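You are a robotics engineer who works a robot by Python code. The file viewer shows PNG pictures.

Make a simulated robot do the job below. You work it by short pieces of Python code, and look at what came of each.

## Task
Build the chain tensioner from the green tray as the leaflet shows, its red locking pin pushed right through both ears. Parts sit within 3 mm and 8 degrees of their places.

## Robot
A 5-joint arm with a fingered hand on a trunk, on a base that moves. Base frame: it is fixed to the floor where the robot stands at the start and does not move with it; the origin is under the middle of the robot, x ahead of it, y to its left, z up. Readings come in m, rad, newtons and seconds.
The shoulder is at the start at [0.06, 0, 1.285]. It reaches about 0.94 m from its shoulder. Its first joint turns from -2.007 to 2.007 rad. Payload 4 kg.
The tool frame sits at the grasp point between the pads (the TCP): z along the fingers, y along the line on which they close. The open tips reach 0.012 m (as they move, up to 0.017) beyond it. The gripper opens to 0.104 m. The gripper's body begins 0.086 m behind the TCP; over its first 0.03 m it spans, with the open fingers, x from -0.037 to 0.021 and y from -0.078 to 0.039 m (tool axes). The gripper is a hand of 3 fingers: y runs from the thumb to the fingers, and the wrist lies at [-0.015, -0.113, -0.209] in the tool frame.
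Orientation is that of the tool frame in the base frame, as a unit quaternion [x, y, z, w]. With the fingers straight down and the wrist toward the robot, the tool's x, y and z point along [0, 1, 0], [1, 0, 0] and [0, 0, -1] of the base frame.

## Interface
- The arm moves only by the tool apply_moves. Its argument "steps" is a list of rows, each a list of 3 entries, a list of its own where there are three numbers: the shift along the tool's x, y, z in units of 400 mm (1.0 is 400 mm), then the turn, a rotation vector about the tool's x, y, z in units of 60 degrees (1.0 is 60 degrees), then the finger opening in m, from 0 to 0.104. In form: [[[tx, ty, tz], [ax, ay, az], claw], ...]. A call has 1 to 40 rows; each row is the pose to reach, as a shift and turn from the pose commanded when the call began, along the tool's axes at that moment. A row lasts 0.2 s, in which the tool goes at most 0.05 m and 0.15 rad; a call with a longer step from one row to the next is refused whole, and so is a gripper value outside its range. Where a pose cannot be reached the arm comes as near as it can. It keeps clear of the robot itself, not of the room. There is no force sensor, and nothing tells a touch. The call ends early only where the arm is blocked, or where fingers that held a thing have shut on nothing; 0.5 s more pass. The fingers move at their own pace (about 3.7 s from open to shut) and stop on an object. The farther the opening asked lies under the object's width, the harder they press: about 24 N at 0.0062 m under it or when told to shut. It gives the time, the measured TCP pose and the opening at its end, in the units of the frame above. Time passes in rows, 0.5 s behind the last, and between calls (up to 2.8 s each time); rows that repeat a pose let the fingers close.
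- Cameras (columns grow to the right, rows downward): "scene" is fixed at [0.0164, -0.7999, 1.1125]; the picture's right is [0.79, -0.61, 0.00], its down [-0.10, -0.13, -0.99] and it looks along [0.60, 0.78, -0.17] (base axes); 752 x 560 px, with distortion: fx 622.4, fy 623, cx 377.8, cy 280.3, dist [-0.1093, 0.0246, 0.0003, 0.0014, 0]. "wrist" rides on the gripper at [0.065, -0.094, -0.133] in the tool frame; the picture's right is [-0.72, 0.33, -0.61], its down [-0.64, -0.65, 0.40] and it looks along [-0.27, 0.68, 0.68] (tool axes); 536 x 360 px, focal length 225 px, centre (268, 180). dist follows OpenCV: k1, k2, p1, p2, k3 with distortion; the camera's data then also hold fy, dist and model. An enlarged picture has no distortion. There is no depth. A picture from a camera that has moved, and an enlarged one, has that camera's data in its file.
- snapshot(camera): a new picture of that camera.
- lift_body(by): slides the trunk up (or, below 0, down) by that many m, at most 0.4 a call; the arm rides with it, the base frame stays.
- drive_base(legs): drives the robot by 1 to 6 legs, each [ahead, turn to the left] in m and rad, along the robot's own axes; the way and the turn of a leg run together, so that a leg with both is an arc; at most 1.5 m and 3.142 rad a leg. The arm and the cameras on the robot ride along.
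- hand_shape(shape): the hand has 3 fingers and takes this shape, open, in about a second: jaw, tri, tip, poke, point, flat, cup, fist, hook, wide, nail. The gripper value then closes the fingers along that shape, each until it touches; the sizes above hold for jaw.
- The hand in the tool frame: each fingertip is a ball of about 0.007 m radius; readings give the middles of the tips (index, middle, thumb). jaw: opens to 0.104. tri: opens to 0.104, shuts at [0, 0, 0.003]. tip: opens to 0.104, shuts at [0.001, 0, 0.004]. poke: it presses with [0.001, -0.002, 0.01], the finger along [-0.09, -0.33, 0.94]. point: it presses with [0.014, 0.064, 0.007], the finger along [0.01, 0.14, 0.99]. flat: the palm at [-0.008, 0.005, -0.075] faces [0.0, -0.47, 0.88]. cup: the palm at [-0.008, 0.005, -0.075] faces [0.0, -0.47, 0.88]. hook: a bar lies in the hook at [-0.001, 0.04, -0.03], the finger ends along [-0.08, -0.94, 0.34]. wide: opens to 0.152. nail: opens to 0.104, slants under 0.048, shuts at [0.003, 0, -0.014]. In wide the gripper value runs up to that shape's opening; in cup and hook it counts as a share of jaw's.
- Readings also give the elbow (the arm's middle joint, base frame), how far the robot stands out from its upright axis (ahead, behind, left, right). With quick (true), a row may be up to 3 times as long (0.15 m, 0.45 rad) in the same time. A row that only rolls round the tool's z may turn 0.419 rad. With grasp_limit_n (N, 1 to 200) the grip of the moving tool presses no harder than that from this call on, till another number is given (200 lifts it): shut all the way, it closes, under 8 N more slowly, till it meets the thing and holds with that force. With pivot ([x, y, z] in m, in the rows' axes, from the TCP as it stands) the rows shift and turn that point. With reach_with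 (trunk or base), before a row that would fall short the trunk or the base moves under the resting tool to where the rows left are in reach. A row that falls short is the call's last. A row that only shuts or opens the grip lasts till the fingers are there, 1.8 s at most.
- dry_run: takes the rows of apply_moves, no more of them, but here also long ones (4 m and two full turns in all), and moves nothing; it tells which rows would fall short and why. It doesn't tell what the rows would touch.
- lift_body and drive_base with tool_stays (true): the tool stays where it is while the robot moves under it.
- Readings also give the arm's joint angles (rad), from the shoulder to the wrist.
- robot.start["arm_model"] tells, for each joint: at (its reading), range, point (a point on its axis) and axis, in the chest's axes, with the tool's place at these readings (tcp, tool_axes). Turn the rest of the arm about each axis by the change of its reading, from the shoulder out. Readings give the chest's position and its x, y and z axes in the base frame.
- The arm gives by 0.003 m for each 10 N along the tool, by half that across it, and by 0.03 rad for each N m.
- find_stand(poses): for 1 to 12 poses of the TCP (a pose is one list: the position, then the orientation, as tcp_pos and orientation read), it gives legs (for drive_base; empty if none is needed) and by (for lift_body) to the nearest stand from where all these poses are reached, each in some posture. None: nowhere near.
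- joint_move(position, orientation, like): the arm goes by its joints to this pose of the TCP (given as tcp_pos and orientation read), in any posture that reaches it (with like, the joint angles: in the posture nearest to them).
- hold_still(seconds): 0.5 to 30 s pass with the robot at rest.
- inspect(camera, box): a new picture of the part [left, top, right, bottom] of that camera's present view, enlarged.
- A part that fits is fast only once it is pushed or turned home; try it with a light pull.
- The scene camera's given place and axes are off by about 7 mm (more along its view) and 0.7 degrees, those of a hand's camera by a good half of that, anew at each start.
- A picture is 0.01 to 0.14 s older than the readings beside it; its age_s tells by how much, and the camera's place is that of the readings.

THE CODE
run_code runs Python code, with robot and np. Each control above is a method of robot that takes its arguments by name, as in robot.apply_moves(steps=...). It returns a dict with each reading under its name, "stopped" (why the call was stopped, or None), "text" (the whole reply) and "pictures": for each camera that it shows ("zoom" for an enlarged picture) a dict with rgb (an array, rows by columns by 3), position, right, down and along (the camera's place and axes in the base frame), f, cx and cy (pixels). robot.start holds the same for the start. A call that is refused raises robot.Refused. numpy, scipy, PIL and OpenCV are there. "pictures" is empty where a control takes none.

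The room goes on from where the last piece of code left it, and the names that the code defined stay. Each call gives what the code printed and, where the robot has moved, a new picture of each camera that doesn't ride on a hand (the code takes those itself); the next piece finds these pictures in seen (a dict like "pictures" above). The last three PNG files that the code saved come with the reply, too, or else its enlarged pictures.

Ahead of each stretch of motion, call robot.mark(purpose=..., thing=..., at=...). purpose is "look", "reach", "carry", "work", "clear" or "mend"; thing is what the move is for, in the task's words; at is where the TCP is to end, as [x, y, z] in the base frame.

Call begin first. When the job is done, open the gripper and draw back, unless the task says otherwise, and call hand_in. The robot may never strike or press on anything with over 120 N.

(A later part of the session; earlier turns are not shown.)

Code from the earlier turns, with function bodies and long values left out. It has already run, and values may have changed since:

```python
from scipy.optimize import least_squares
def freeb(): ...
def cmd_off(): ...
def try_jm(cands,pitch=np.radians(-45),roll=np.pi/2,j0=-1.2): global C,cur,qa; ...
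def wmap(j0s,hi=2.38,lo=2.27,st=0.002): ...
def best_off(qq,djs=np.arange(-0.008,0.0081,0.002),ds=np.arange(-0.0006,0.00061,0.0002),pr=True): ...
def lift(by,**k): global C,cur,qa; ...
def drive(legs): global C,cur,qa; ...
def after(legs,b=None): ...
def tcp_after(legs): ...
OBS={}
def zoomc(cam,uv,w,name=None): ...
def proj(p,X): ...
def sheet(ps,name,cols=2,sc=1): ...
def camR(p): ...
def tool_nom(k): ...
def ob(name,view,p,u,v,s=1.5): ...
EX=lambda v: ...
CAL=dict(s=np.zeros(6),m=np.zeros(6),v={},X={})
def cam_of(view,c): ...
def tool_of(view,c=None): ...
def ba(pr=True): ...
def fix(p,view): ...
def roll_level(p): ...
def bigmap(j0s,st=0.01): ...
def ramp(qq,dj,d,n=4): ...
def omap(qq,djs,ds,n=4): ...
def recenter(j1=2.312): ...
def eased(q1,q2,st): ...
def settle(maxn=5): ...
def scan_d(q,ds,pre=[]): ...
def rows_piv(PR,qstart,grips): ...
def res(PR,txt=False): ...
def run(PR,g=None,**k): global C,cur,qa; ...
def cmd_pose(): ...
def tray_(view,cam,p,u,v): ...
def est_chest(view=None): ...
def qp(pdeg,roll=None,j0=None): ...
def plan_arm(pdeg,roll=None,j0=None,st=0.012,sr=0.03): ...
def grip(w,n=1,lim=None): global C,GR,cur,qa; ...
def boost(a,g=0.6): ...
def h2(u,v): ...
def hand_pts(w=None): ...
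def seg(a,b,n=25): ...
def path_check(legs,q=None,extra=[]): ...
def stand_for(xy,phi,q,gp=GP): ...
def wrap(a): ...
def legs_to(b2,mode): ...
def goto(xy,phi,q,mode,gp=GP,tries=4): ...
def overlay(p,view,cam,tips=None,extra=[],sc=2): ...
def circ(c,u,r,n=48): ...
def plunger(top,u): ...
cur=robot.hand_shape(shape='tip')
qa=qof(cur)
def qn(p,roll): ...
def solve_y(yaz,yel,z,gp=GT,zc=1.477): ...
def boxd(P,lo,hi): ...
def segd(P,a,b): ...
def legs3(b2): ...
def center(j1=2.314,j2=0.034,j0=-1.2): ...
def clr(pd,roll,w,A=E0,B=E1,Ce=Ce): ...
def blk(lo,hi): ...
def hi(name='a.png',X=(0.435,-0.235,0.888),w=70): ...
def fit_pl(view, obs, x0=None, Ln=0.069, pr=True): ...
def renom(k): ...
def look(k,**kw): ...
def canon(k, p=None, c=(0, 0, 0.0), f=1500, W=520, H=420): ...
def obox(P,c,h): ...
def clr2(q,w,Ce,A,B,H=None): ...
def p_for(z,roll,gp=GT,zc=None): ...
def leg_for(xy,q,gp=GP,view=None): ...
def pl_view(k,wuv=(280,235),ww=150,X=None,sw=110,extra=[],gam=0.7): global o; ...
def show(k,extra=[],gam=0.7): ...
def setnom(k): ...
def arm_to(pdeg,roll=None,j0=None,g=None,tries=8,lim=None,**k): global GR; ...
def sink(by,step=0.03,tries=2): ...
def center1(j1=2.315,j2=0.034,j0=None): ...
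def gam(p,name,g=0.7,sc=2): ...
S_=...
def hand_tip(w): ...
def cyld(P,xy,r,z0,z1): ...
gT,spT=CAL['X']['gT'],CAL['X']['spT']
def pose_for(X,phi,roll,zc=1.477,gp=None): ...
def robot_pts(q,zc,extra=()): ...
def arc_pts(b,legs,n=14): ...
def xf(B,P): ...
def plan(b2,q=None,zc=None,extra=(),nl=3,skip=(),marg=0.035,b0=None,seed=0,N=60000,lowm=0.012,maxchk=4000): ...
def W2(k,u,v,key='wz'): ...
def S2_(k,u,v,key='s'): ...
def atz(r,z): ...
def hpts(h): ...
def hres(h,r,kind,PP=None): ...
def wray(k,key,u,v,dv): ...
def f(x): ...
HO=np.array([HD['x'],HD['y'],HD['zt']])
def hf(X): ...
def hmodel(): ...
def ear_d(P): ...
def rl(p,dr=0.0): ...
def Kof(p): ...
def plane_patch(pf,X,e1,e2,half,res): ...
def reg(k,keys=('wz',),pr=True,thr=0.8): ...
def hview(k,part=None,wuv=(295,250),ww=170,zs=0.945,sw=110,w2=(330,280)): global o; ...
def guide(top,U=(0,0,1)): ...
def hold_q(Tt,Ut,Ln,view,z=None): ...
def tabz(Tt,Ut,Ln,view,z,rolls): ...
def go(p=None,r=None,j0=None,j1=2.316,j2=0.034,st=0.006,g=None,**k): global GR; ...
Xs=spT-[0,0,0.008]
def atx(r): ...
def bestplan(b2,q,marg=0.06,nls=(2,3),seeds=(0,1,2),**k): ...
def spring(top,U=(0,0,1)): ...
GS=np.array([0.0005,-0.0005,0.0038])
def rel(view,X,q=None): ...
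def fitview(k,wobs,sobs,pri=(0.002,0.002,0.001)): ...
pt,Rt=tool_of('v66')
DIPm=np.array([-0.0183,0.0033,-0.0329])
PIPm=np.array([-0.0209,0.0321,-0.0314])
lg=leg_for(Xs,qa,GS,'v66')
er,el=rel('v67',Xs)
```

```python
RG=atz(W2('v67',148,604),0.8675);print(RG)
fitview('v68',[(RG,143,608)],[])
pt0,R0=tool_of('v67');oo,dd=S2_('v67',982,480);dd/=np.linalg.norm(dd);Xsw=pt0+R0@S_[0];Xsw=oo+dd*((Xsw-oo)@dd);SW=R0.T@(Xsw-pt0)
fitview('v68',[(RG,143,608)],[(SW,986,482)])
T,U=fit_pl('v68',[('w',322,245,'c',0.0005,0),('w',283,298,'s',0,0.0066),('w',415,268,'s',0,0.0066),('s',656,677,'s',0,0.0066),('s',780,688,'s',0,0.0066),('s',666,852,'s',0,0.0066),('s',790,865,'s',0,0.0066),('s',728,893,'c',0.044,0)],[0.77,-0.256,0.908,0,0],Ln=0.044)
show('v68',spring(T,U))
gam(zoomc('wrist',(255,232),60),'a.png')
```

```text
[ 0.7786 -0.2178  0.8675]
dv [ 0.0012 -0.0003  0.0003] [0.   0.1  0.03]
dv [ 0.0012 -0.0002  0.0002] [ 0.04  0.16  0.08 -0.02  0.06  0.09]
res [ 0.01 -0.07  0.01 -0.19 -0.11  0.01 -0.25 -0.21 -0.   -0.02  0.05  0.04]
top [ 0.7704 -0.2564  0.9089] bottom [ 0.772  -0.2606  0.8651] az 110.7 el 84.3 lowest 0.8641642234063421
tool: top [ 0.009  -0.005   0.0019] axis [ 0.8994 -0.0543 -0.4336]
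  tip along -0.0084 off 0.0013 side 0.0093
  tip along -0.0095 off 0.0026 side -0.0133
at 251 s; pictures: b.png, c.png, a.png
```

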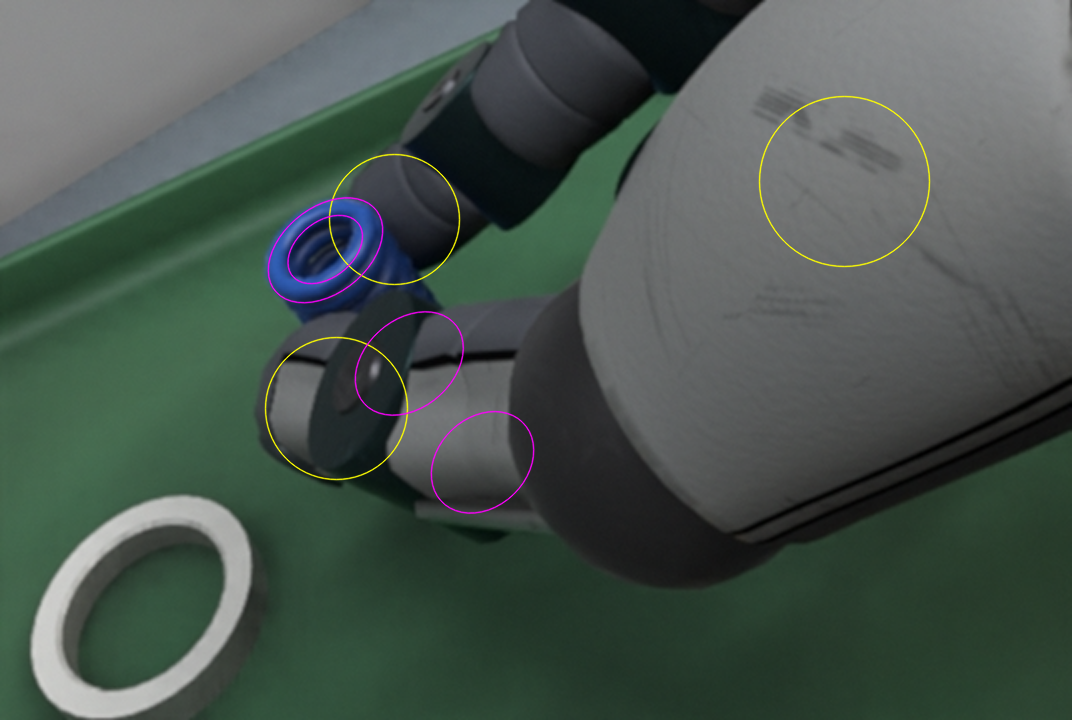

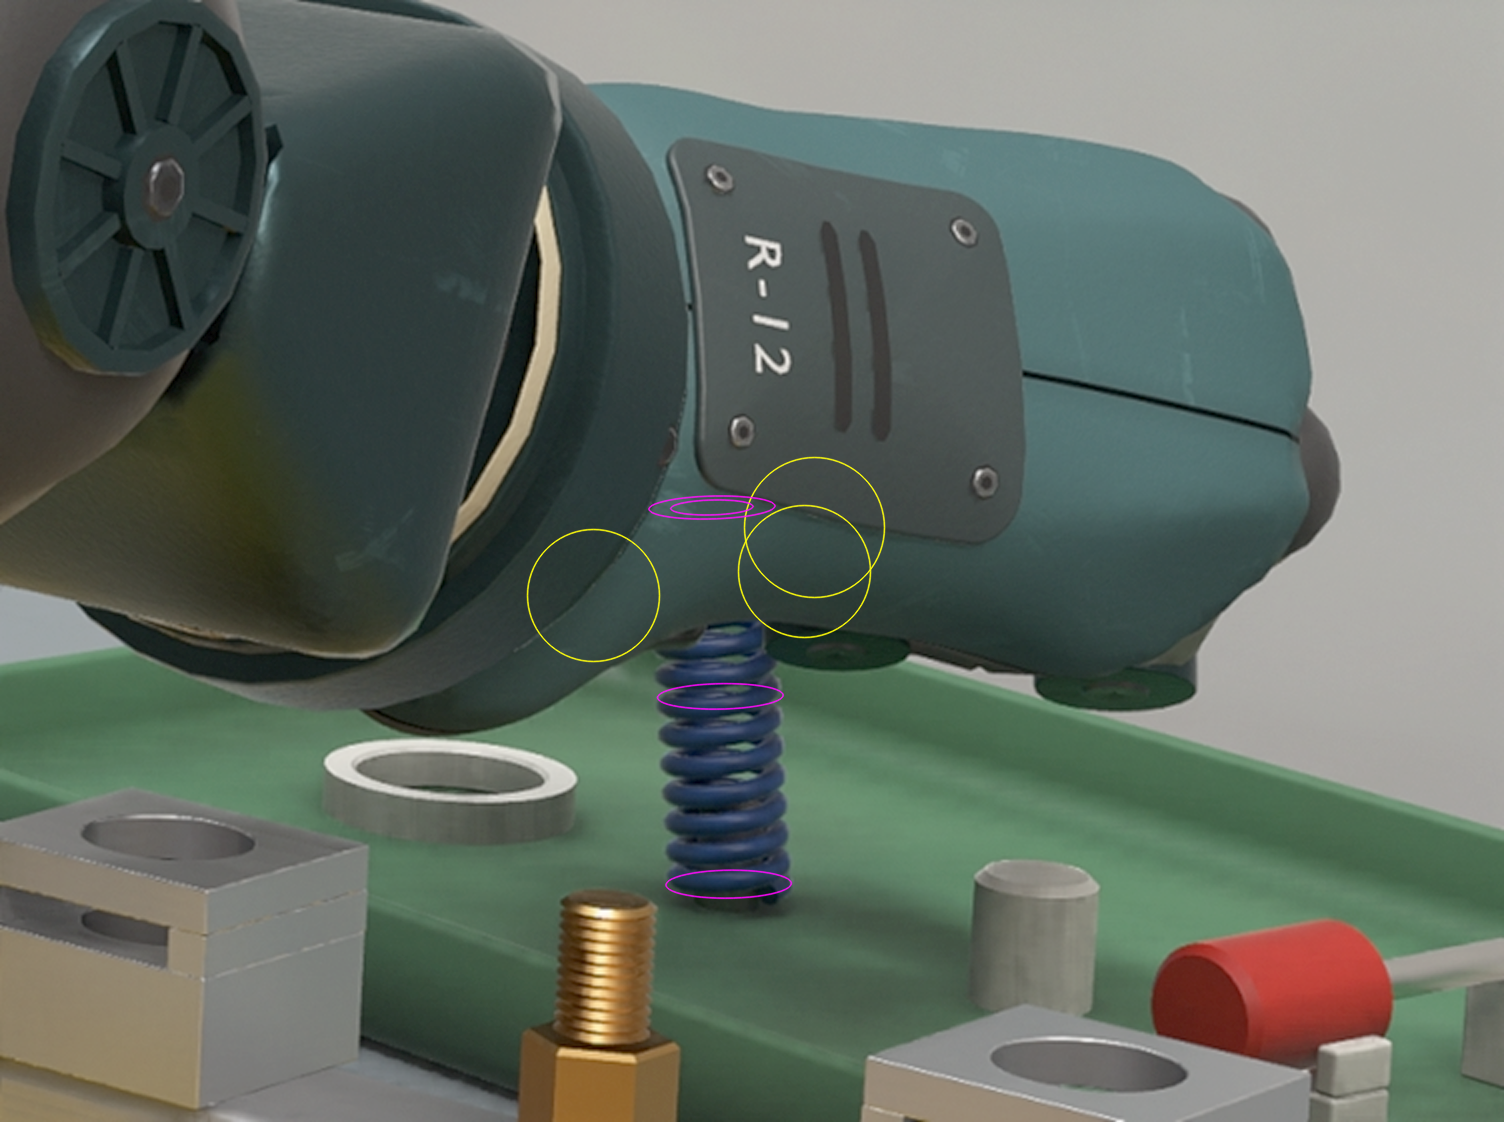

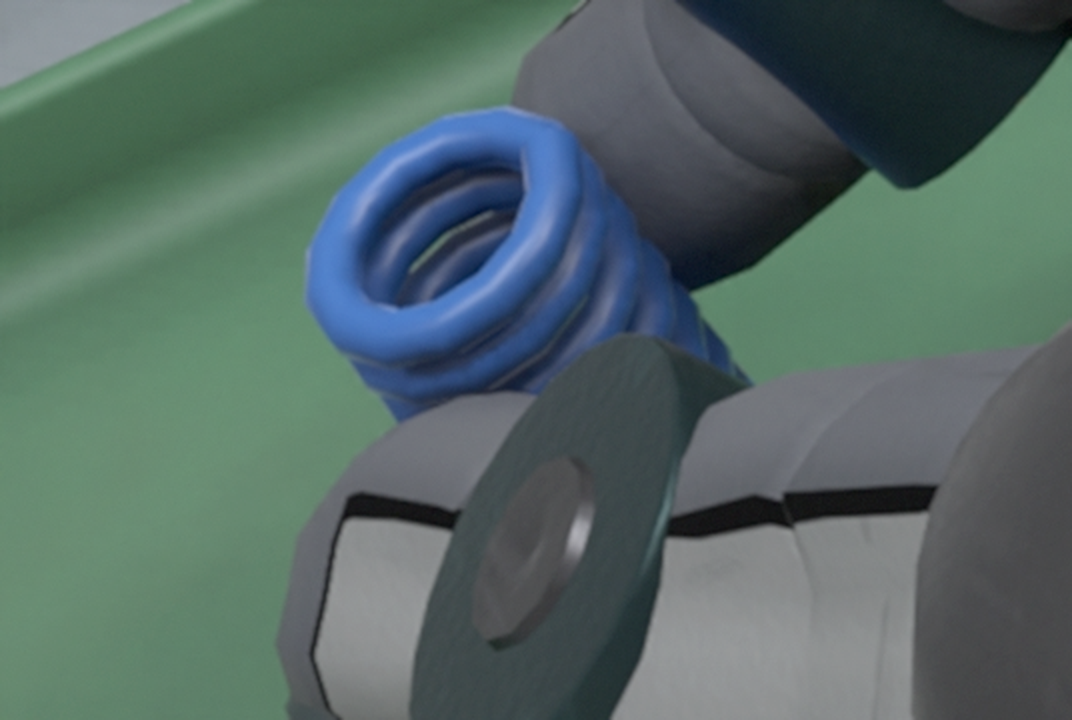

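```python
robot.mark(purpose='carry',thing='blue spring',at=[0.4,0.125,0.94])
Ts,Us=(lambda pt,Rt:(Rt.T@(T-pt),Rt.T@U))(*tool_of('v68'))
go(j0=qa[0]+0.0045,j1=2.312,j2=0.035)
def pv(k,fn,Tt,Ut,**kw):
    pl_view(k,**kw);pt,Rt=tool_of(k);show(k,fn(pt+Rt@Tt,Rt@Ut))
pv('v69',spring,Ts,Us,wuv=(280,240),X=spT-[0,0,0.005])
sheet([canon('v68'),canon('v69')],'a.png')
```

```text
[-1.203  2.3    0.058 -0.424  1.229] pitch 20.8 [0.7702, -0.2647, 0.902] 0.0011 ["stopped in row 10: the arm was blocked (arm near the robot's body); the commanded pose is now the measured one"]
idx [0.0014, 0.0048, 0.0042] [ 0.7755 -0.2652  0.9023]
mid [-0.0089, -0.0035, -0.0523] [ 0.7307 -0.2978  0.9196]
thumb [-0.0013, -0.0177, 0.004] [ 0.7586 -0.2505  0.8992]
at 253 s; pictures: scene, b.png, c.png, a.png
```

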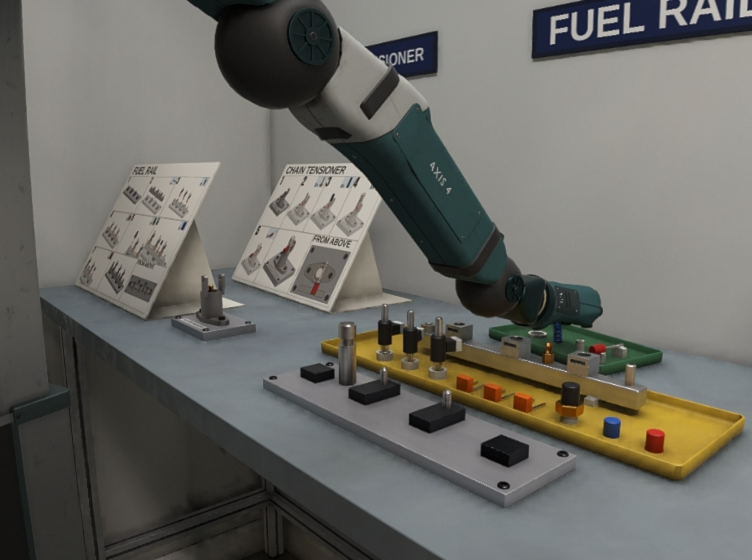

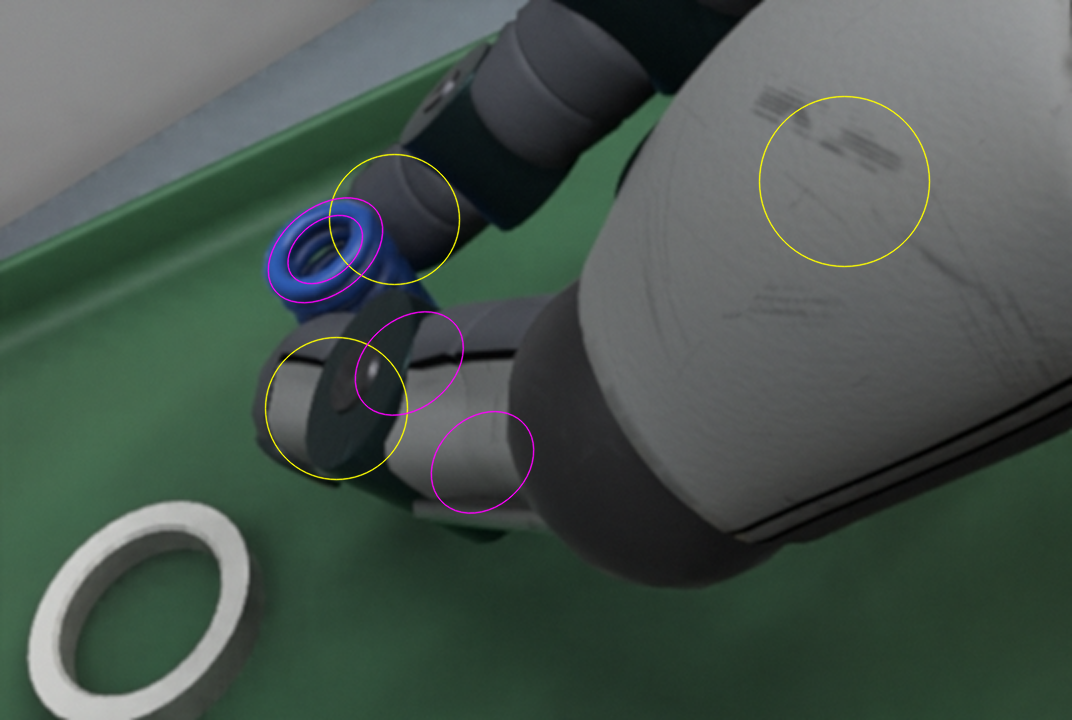

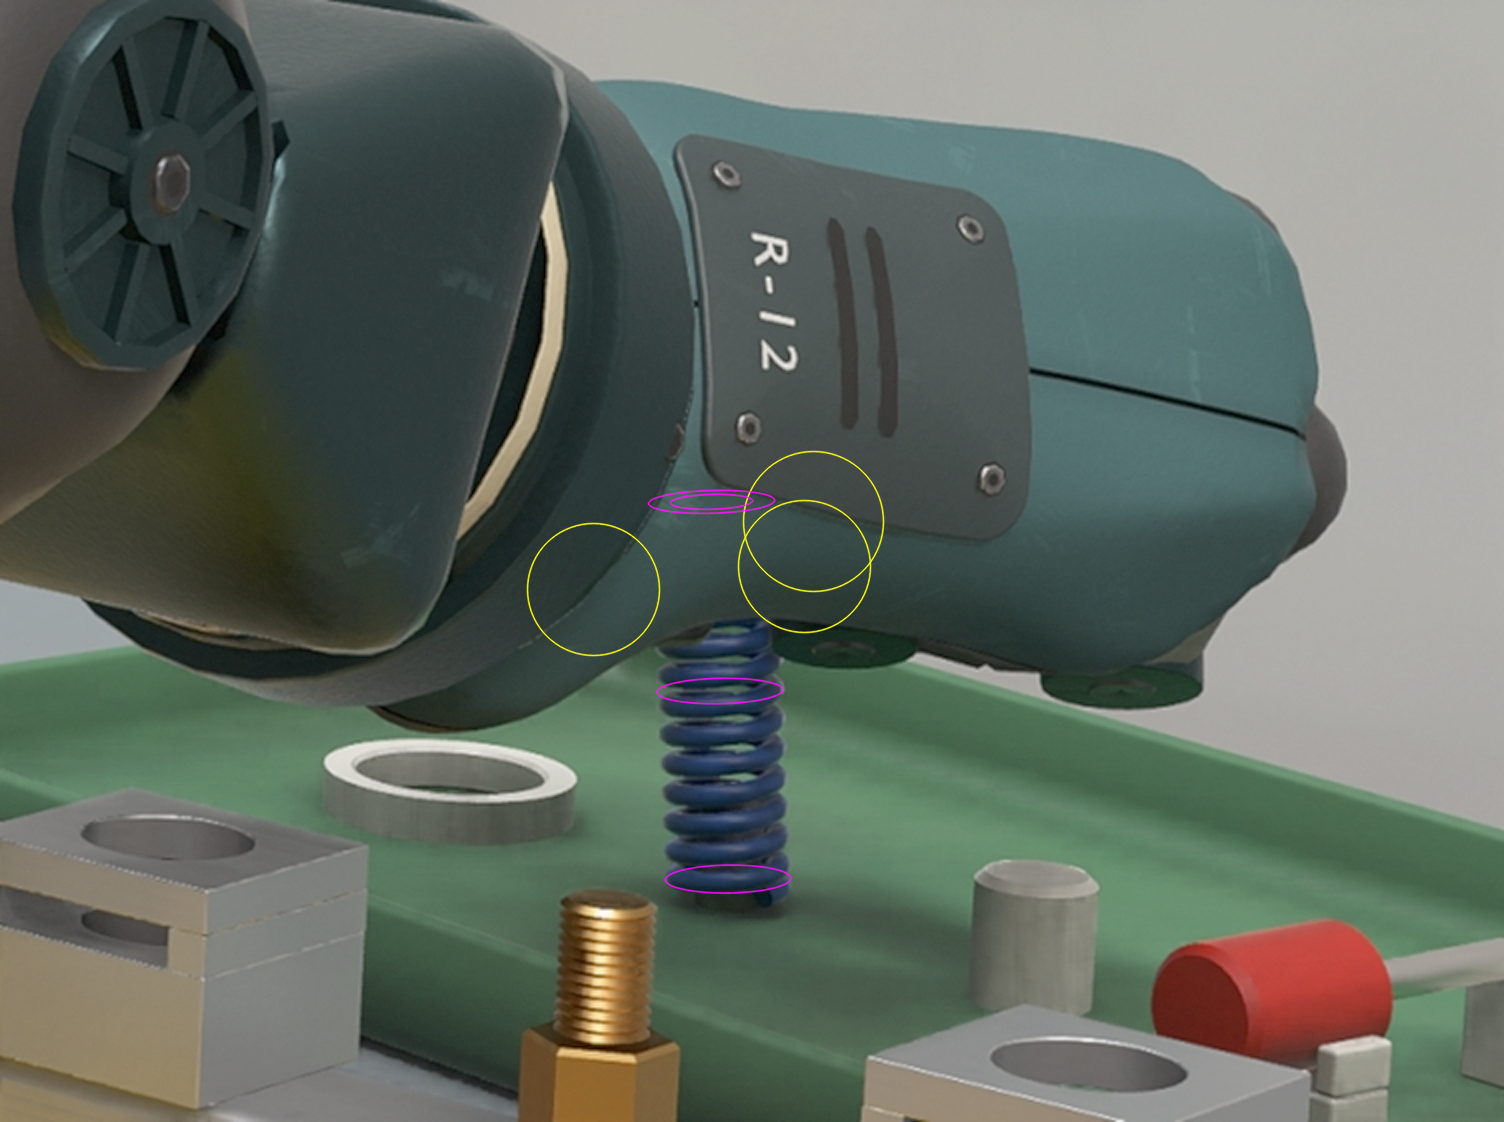

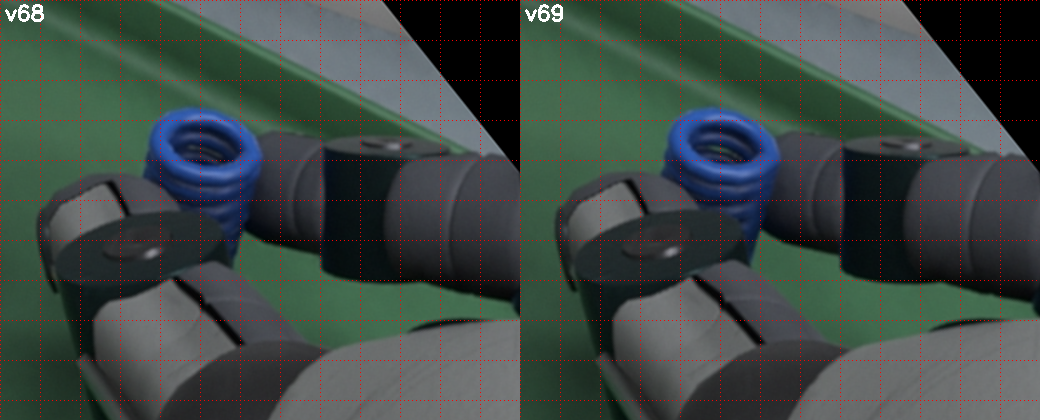

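```python
center1(2.3145,0.034,-1.1995)
pv('v70',spring,Ts,Us,wuv=(280,240),X=spT-[0,0,0.005])
sheet([canon('v69'),canon('v70')],'a.png')
```

```text
[-1.199  2.316  0.033 -0.415  1.227] pitch 20.8 [0.7685, -0.2688, 0.9008] 0.001 []
idx [0.0014, 0.0048, 0.0042] [ 0.774  -0.2688  0.9013]
mid [-0.0089, -0.0035, -0.0523] [ 0.7291 -0.3012  0.9186]
thumb [0.0012, -0.0175, 0.0041] [ 0.7581 -0.2532  0.9003]
at 255 s; pictures: scene, b.png, c.png, a.png
```

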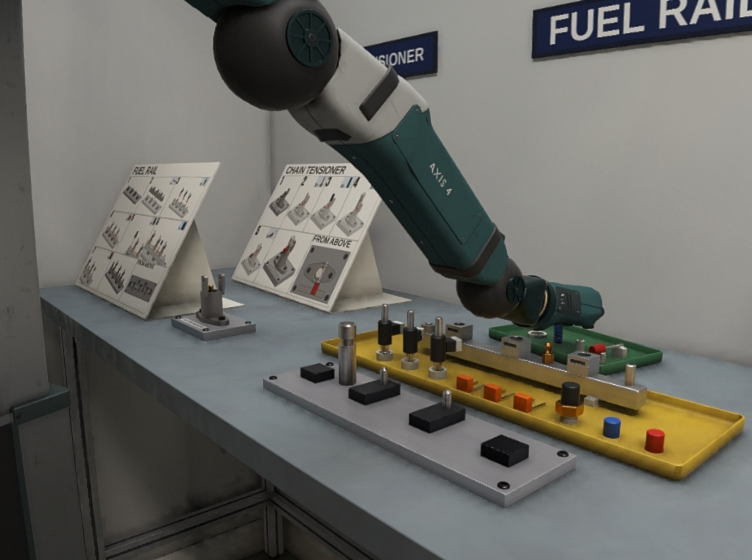

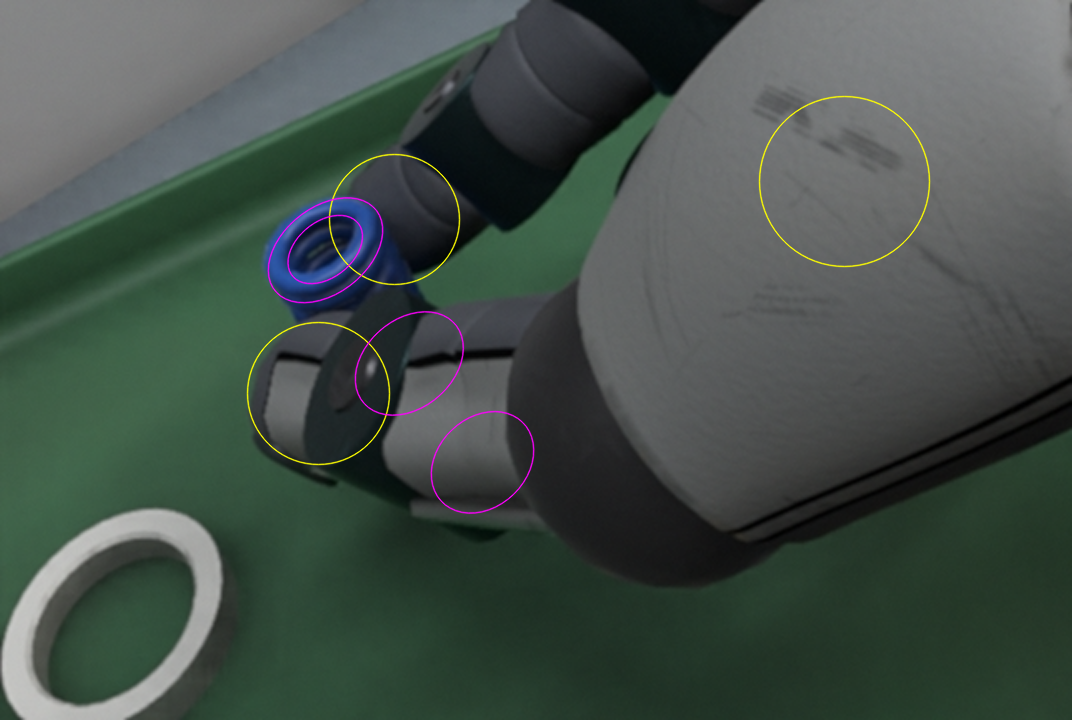

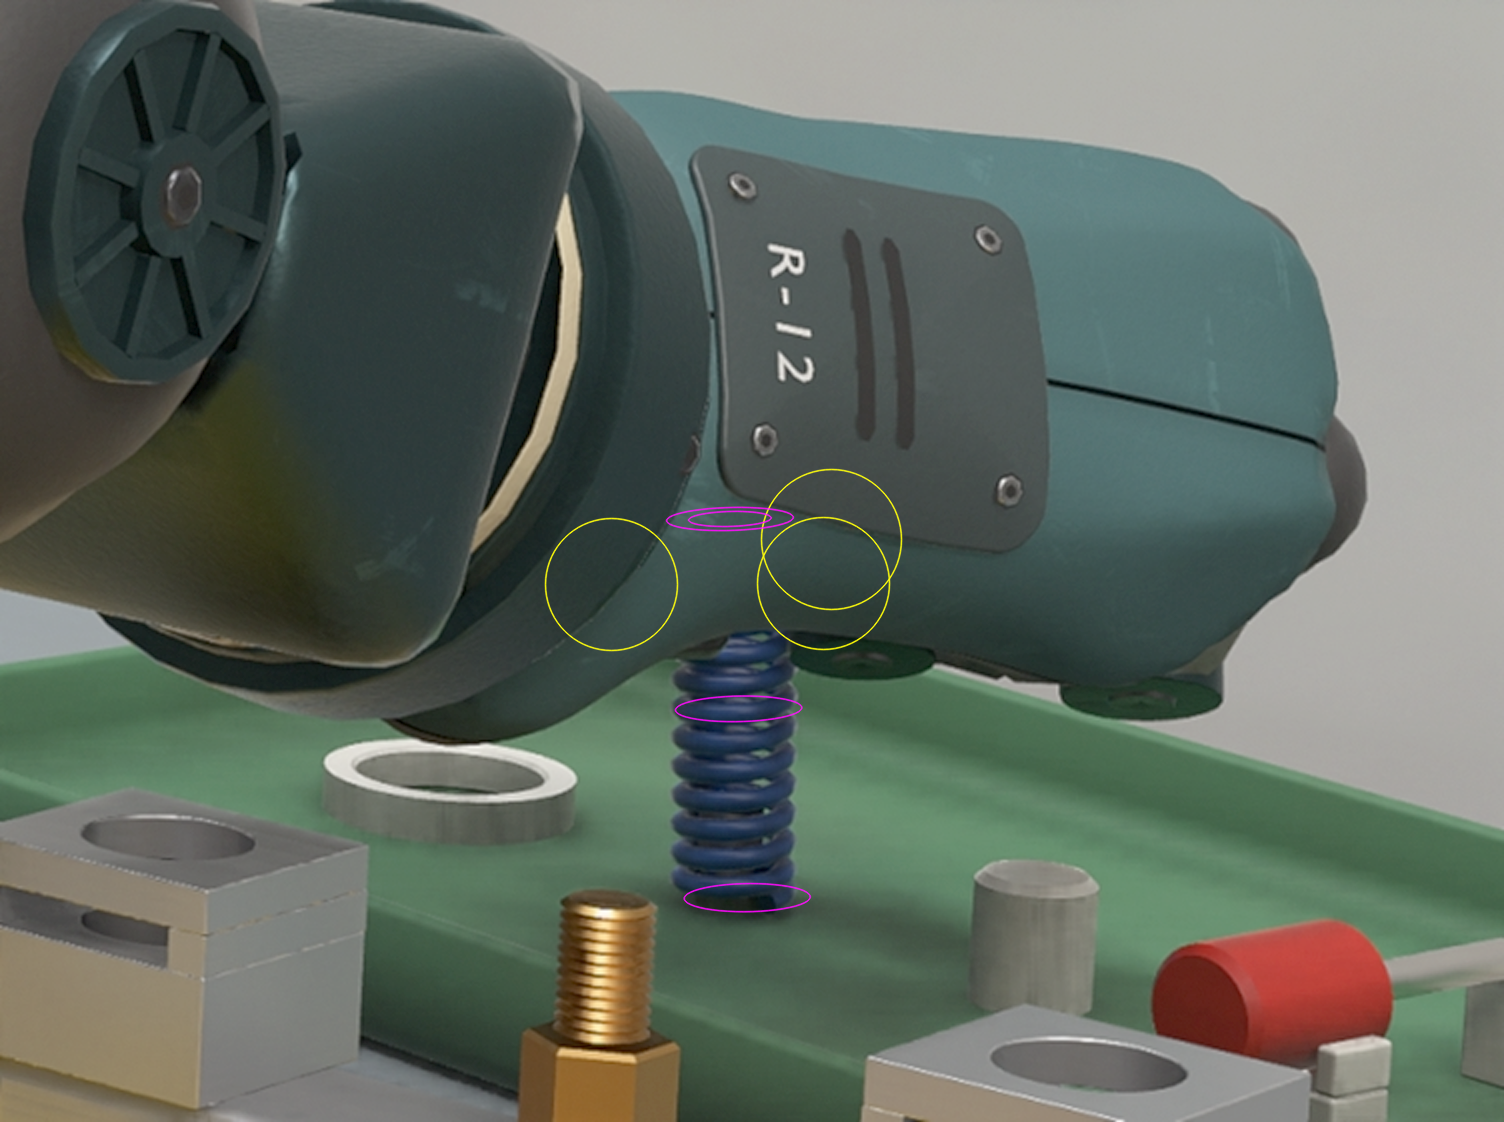

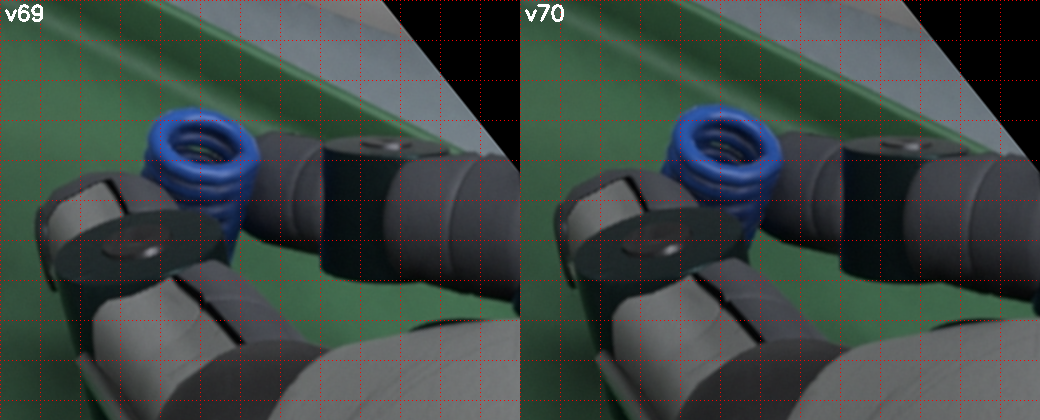

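```python
lift(0.015)
pv('v71',spring,Ts,Us,wuv=(280,245),X=spT-[0,0,0.005])
sheet([canon('v70'),canon('v71')],'a.png')
```

```text
lift 0.015 [-1.197  2.313  0.038 -0.419  1.227] [0.769, -0.2703, 0.9153] [0.0248, -0.3011, 1.4767] [-0.99, 0.0] []
idx [0.0014, 0.0048, 0.0042] [ 0.775  -0.2696  0.9154]
mid [-0.0089, -0.0035, -0.0523] [ 0.73   -0.302   0.9326]
thumb [0.0001, -0.0181, 0.0039] [ 0.7582 -0.2541  0.9135]
at 256 s; pictures: scene, b.png, c.png, a.png
```

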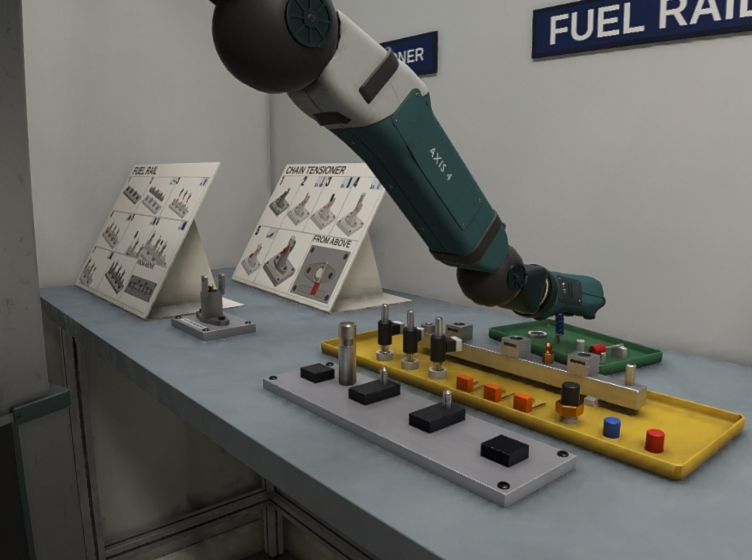

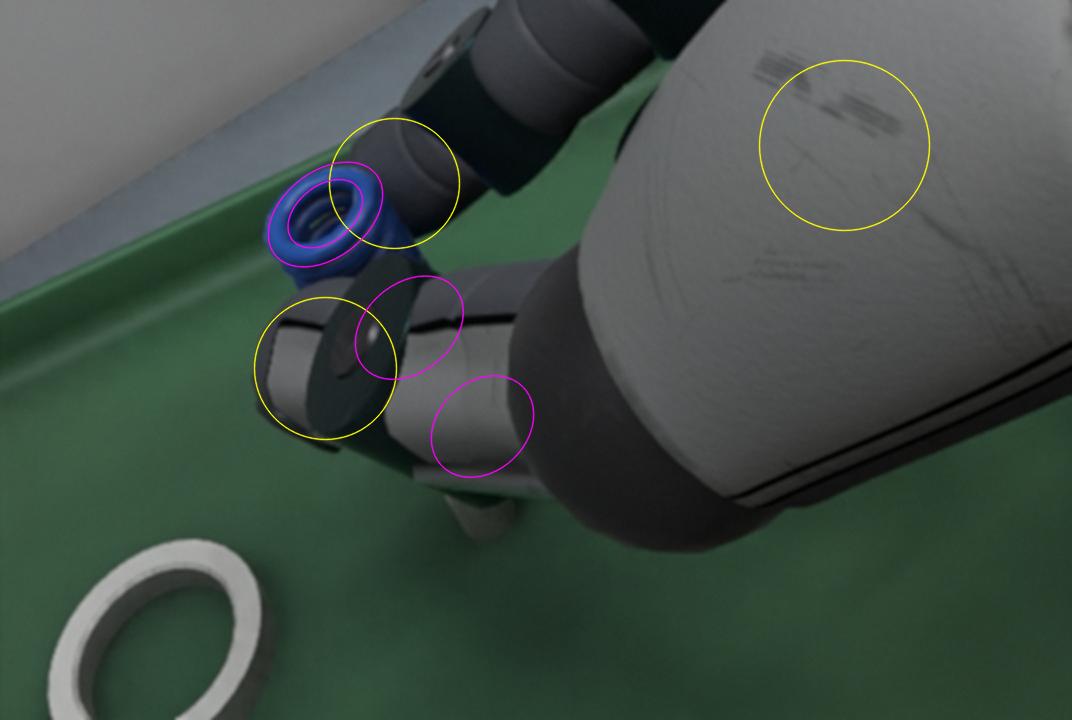

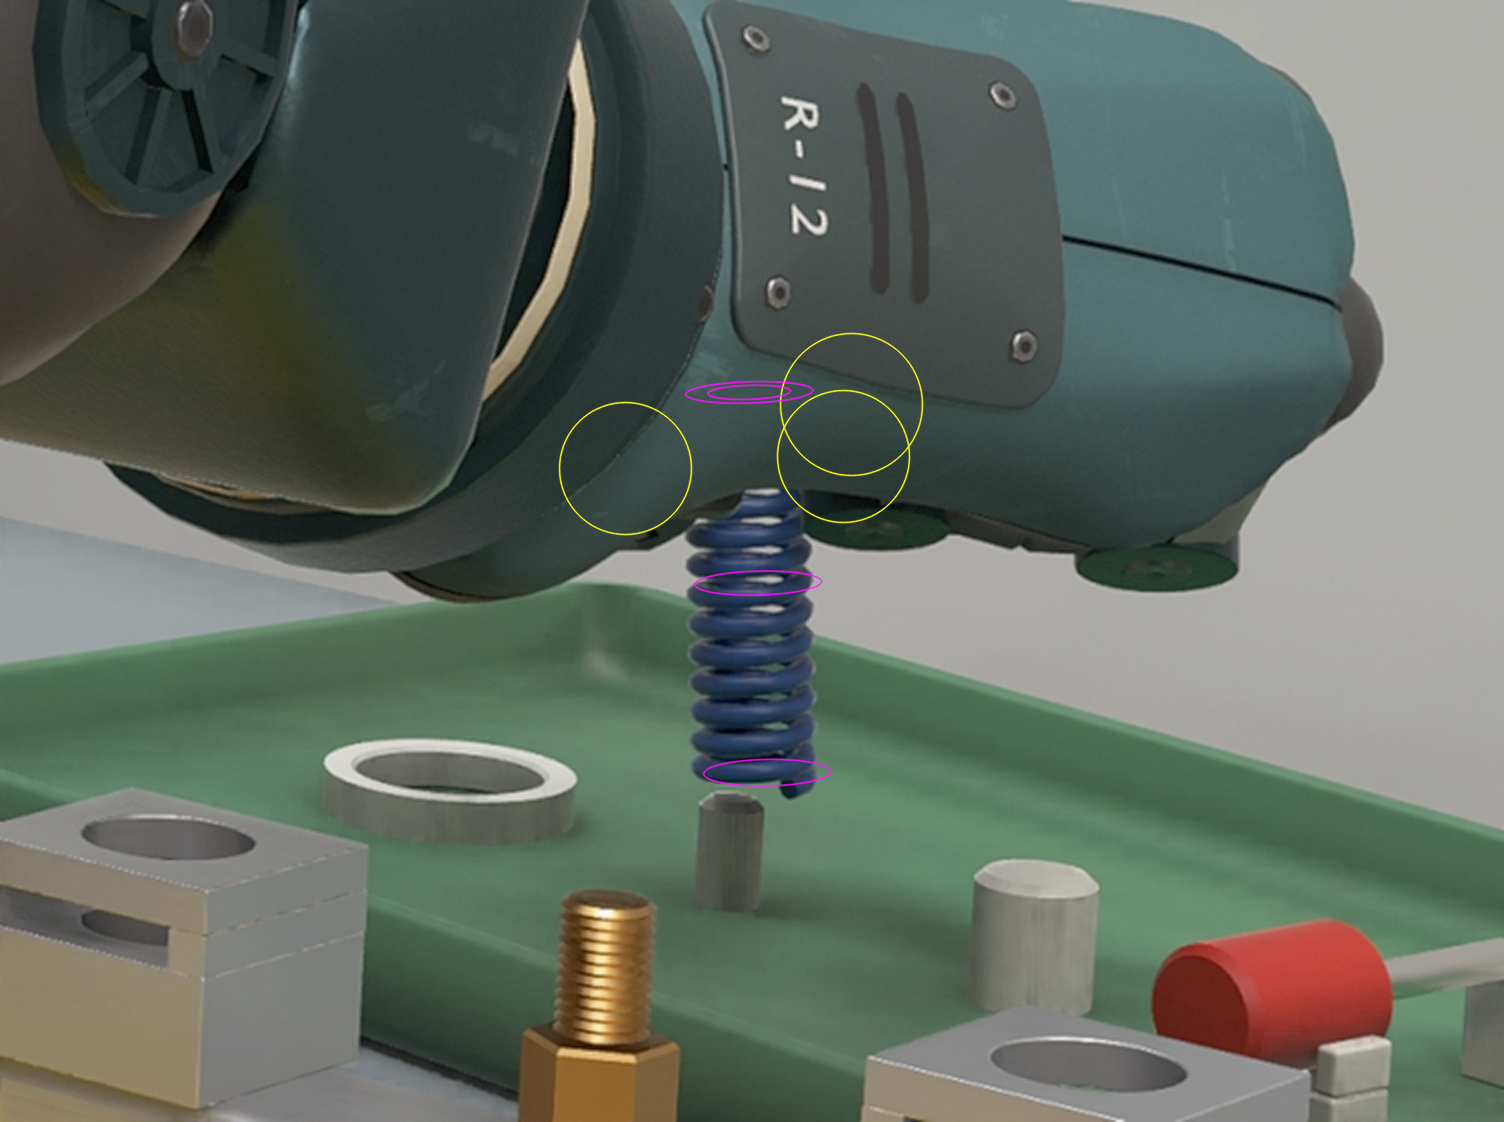

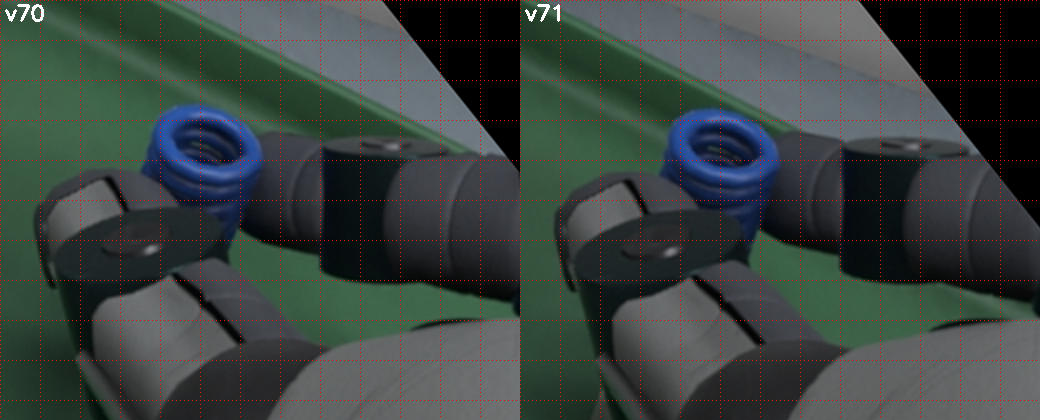

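```python
fitview('v71',[(RG,159,645)],[(SW,1024,347)])
ob71=[('w',322,210,'c',0.0005,0),('w',281,266,'s',0,0.0066),('w',412,236,'s',0,0.0066),('s',686,536,'s',0,0.0066),('s',811,552,'s',0,0.0066),('s',692,768,'s',0,0.0066),('s',817,724,'s',0,0.0066),('s',754,778,'c',0.044,0)]
T,U=fit_pl('v71',ob71,[0.77,-0.262,0.922,0,0],Ln=0.044)
Ts,Us=(lambda pt,Rt:(Rt.T@(T-pt),Rt.T@U))(*tool_of('v71'))
ok=arm_to(2.5,1.5,j0=-1.21);print(ok)
pv('v72',spring,Ts,Us,wuv=(280,245))
sheet([canon('v71'),canon('v72')],'a.png')
sB=Ts-Us*0.044
b2=stand_for(HO,-5,qp(7.5,1.47),sB);ex=[np.r_[Ts-Us*0.04,0.008]]
LG=bestplan(b2,qa,skip=('housing',),extra=ex,nls=(3,));print(LG)
```

```text
dv [ 0.0003  0.0006 -0.0001] [-0.21 -0.17 -0.23 -0.03 -0.07 -0.32]
res [-0.04 -0.04 -0.05 -0.01 -0.05 -0.06 -0.16 -0.07  0.05 -0.01  0.03  0.05]
top [ 0.7694 -0.2607  0.9225] bottom [ 0.7719 -0.2631  0.8787] az 136.2 el 85.5 lowest 0.8779013415972935
tool: top [ 0.009  -0.005   0.0021] axis [ 0.8803 -0.0395 -0.4728]
  tip along -0.0080 off 0.0018 side 0.0095
  tip along -0.0081 off 0.0026 side -0.0135
  rows 27 ok dj -0.001..0.005 bad 0 want -0.0010 use 0.0020 d -0.00012
[-1.21   2.316  0.038 -0.735  1.499] pitch 2.8 [0.7814, -0.2607, 0.9962] 0.0007 []
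True
idx [0.0014, 0.0048, 0.0042] [ 0.7875 -0.2612  0.9978]
mid [-0.0089, -0.0035, -0.0523] [ 0.7395 -0.2932  0.9919]
thumb [0.0001, -0.0181, 0.0039] [ 0.772  -0.2444  0.9959]
cost 1.48 [[0.15, 0.448], [-0.595, -0.298], [-0.197, -0.316]]
 tcp [[0.81, -0.2], [0.81, -0.13], [0.8, -0.06], [0.69, 0.0], [0.58, 0.08], [0.48, 0.16], [0.46, 0.14], [0.43, 0.11], [0.4, 0.1]]
{'leafFR': 0.07, 'leafCT': 0.061, 'inj': 0.02, 'rail': 0.046, 'housing': 0.016, 'wall': 0.072, 'plunger': 0.093, 'cam': 0.61, 'right': 0.24, 'lwall': 0.495} base-wall 0.096 column-edge 0.054 end [-0.3674  0.1999 -1.2973]
cost 1.49 [[0.156, 0.486], [-0.602, -0.358], [-0.199, -0.294]]
 tcp [[0.81, -0.2], [0.81, -0.11], [0.8, -0.04], [0.68, 0.01], [0.58, 0.07], [0.48, 0.14], [0.46, 0.12], [0.43, 0.11], [0.4, 0.1]]
{'leafFR': 0.087, 'leafCT': 0.06, 'inj': 0.022, 'rail': 0.046, 'housing': 0.017, 'wall': 0.075, 'plunger': 0.096, 'cam': 0.61, 'right': 0.24, 'lwall': 0.514} base-wall 0.096 column-edge 0.049 end [-0.3674  0.1999 -1.2973]
none
[[[0.1502, 0.4481], [-0.5954, -0.2985], [-0.1971, -0.3158]], [[0.1562, 0.4862], [-0.6015, -0.3581], [-0.1985, -0.2944]]]
at 261 s; pictures: scene, b.png, c.png, a.png
```

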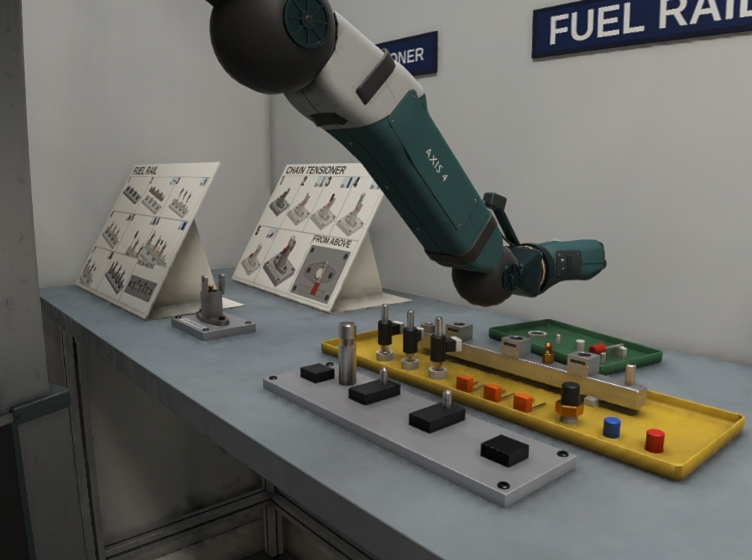

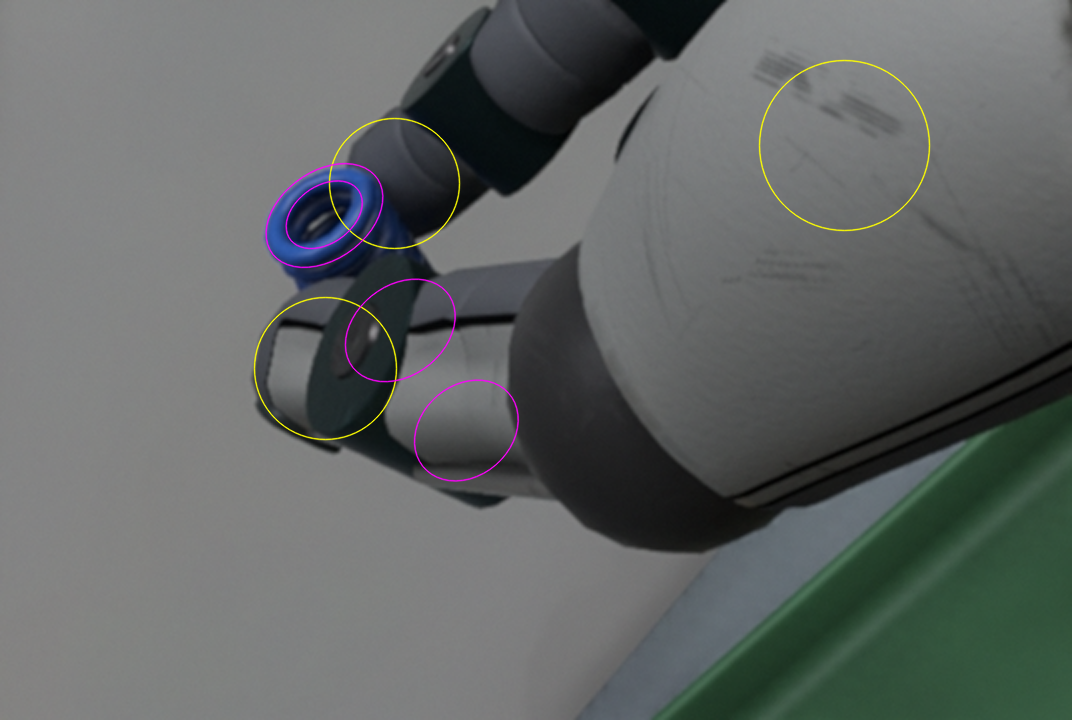

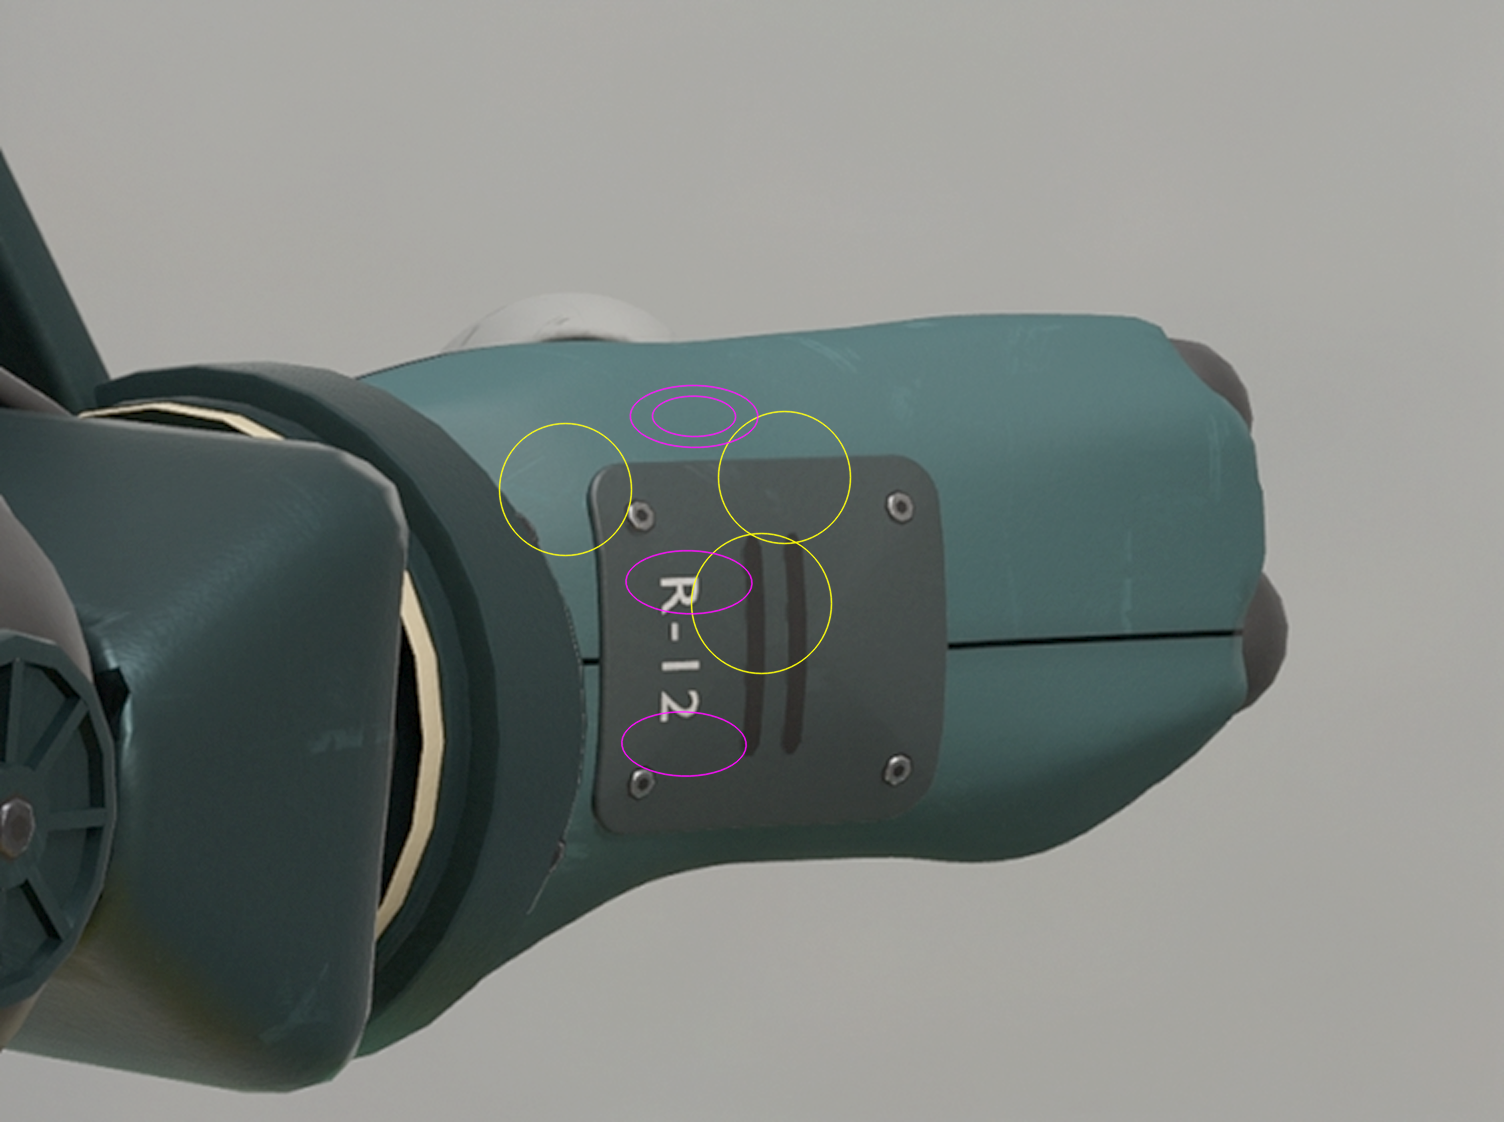

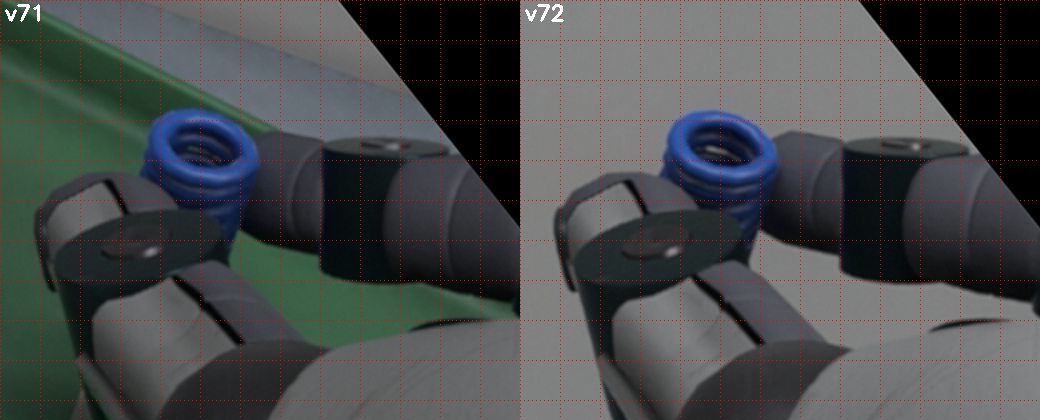

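```python
lg=plan(b2+[0.010,0.002,0.001],qa,extra=ex,nl=3,seed=0,skip=('housing',),marg=0.06);path_check(lg,qa,ex)
drive(lg)
hview('v73',(spring,Ts,Us,0.044),wuv=(285,250),ww=150,zs=0.955)
sheet([canon('v72'),canon('v73')],'a.png')
```

```text
none
Traceback (most recent call last):
  File "code216", line 1, in <module>
    lg=plan(b2+[0.010,0.002,0.001],qa,extra=ex,nl=3,seed=0,skip=('housing',),marg=0.06);path_check(lg,qa,ex)
                                                                                        ~~~~~~~~~~^^^^^^^^^^
  File "code97", line 25, in path_check
    for a,t in legs:
               ^^^^
TypeError: 'NoneType' object is not iterable
at 261 s; pictures: none, as the robot has not moved
```

```python
drive(LG[1])
hview('v73',(spring,Ts,Us,0.044),wuv=(285,250),ww=150,zs=0.955)
sheet([canon('v72'),canon('v73')],'a.png')
```

```text
drive [-0.3607, 0.2018, -1.31] [-1.211  2.318  0.037 -0.733  1.501] [0.3923, 0.1112, 0.9966] [] dt 6.6
reg [('bR', 0.99, 0.14), ('bR', 1.0, 0.14), ('FR', 0.94, 0.11), ('rim', 0.98, 0.12), ('lab0', 0.99, 0.01), ('lab1', 0.99, 0.01)] [ 0.0004 -0.0011  0.0007 -0.0013 -0.0018 -0.001 ]
pred bottom [ 0.0064 -0.0021  0.9655] U [-0.3848 -0.1276  0.9142]
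pinch [-0.008  -0.0109  0.9968] [[0.0014, 0.0048, 0.0042], [-0.0089, -0.0035, -0.0523], [0.0001, -0.0181, 0.0039]]
at 268 s; pictures: scene, b.png, c.png, a.png
```

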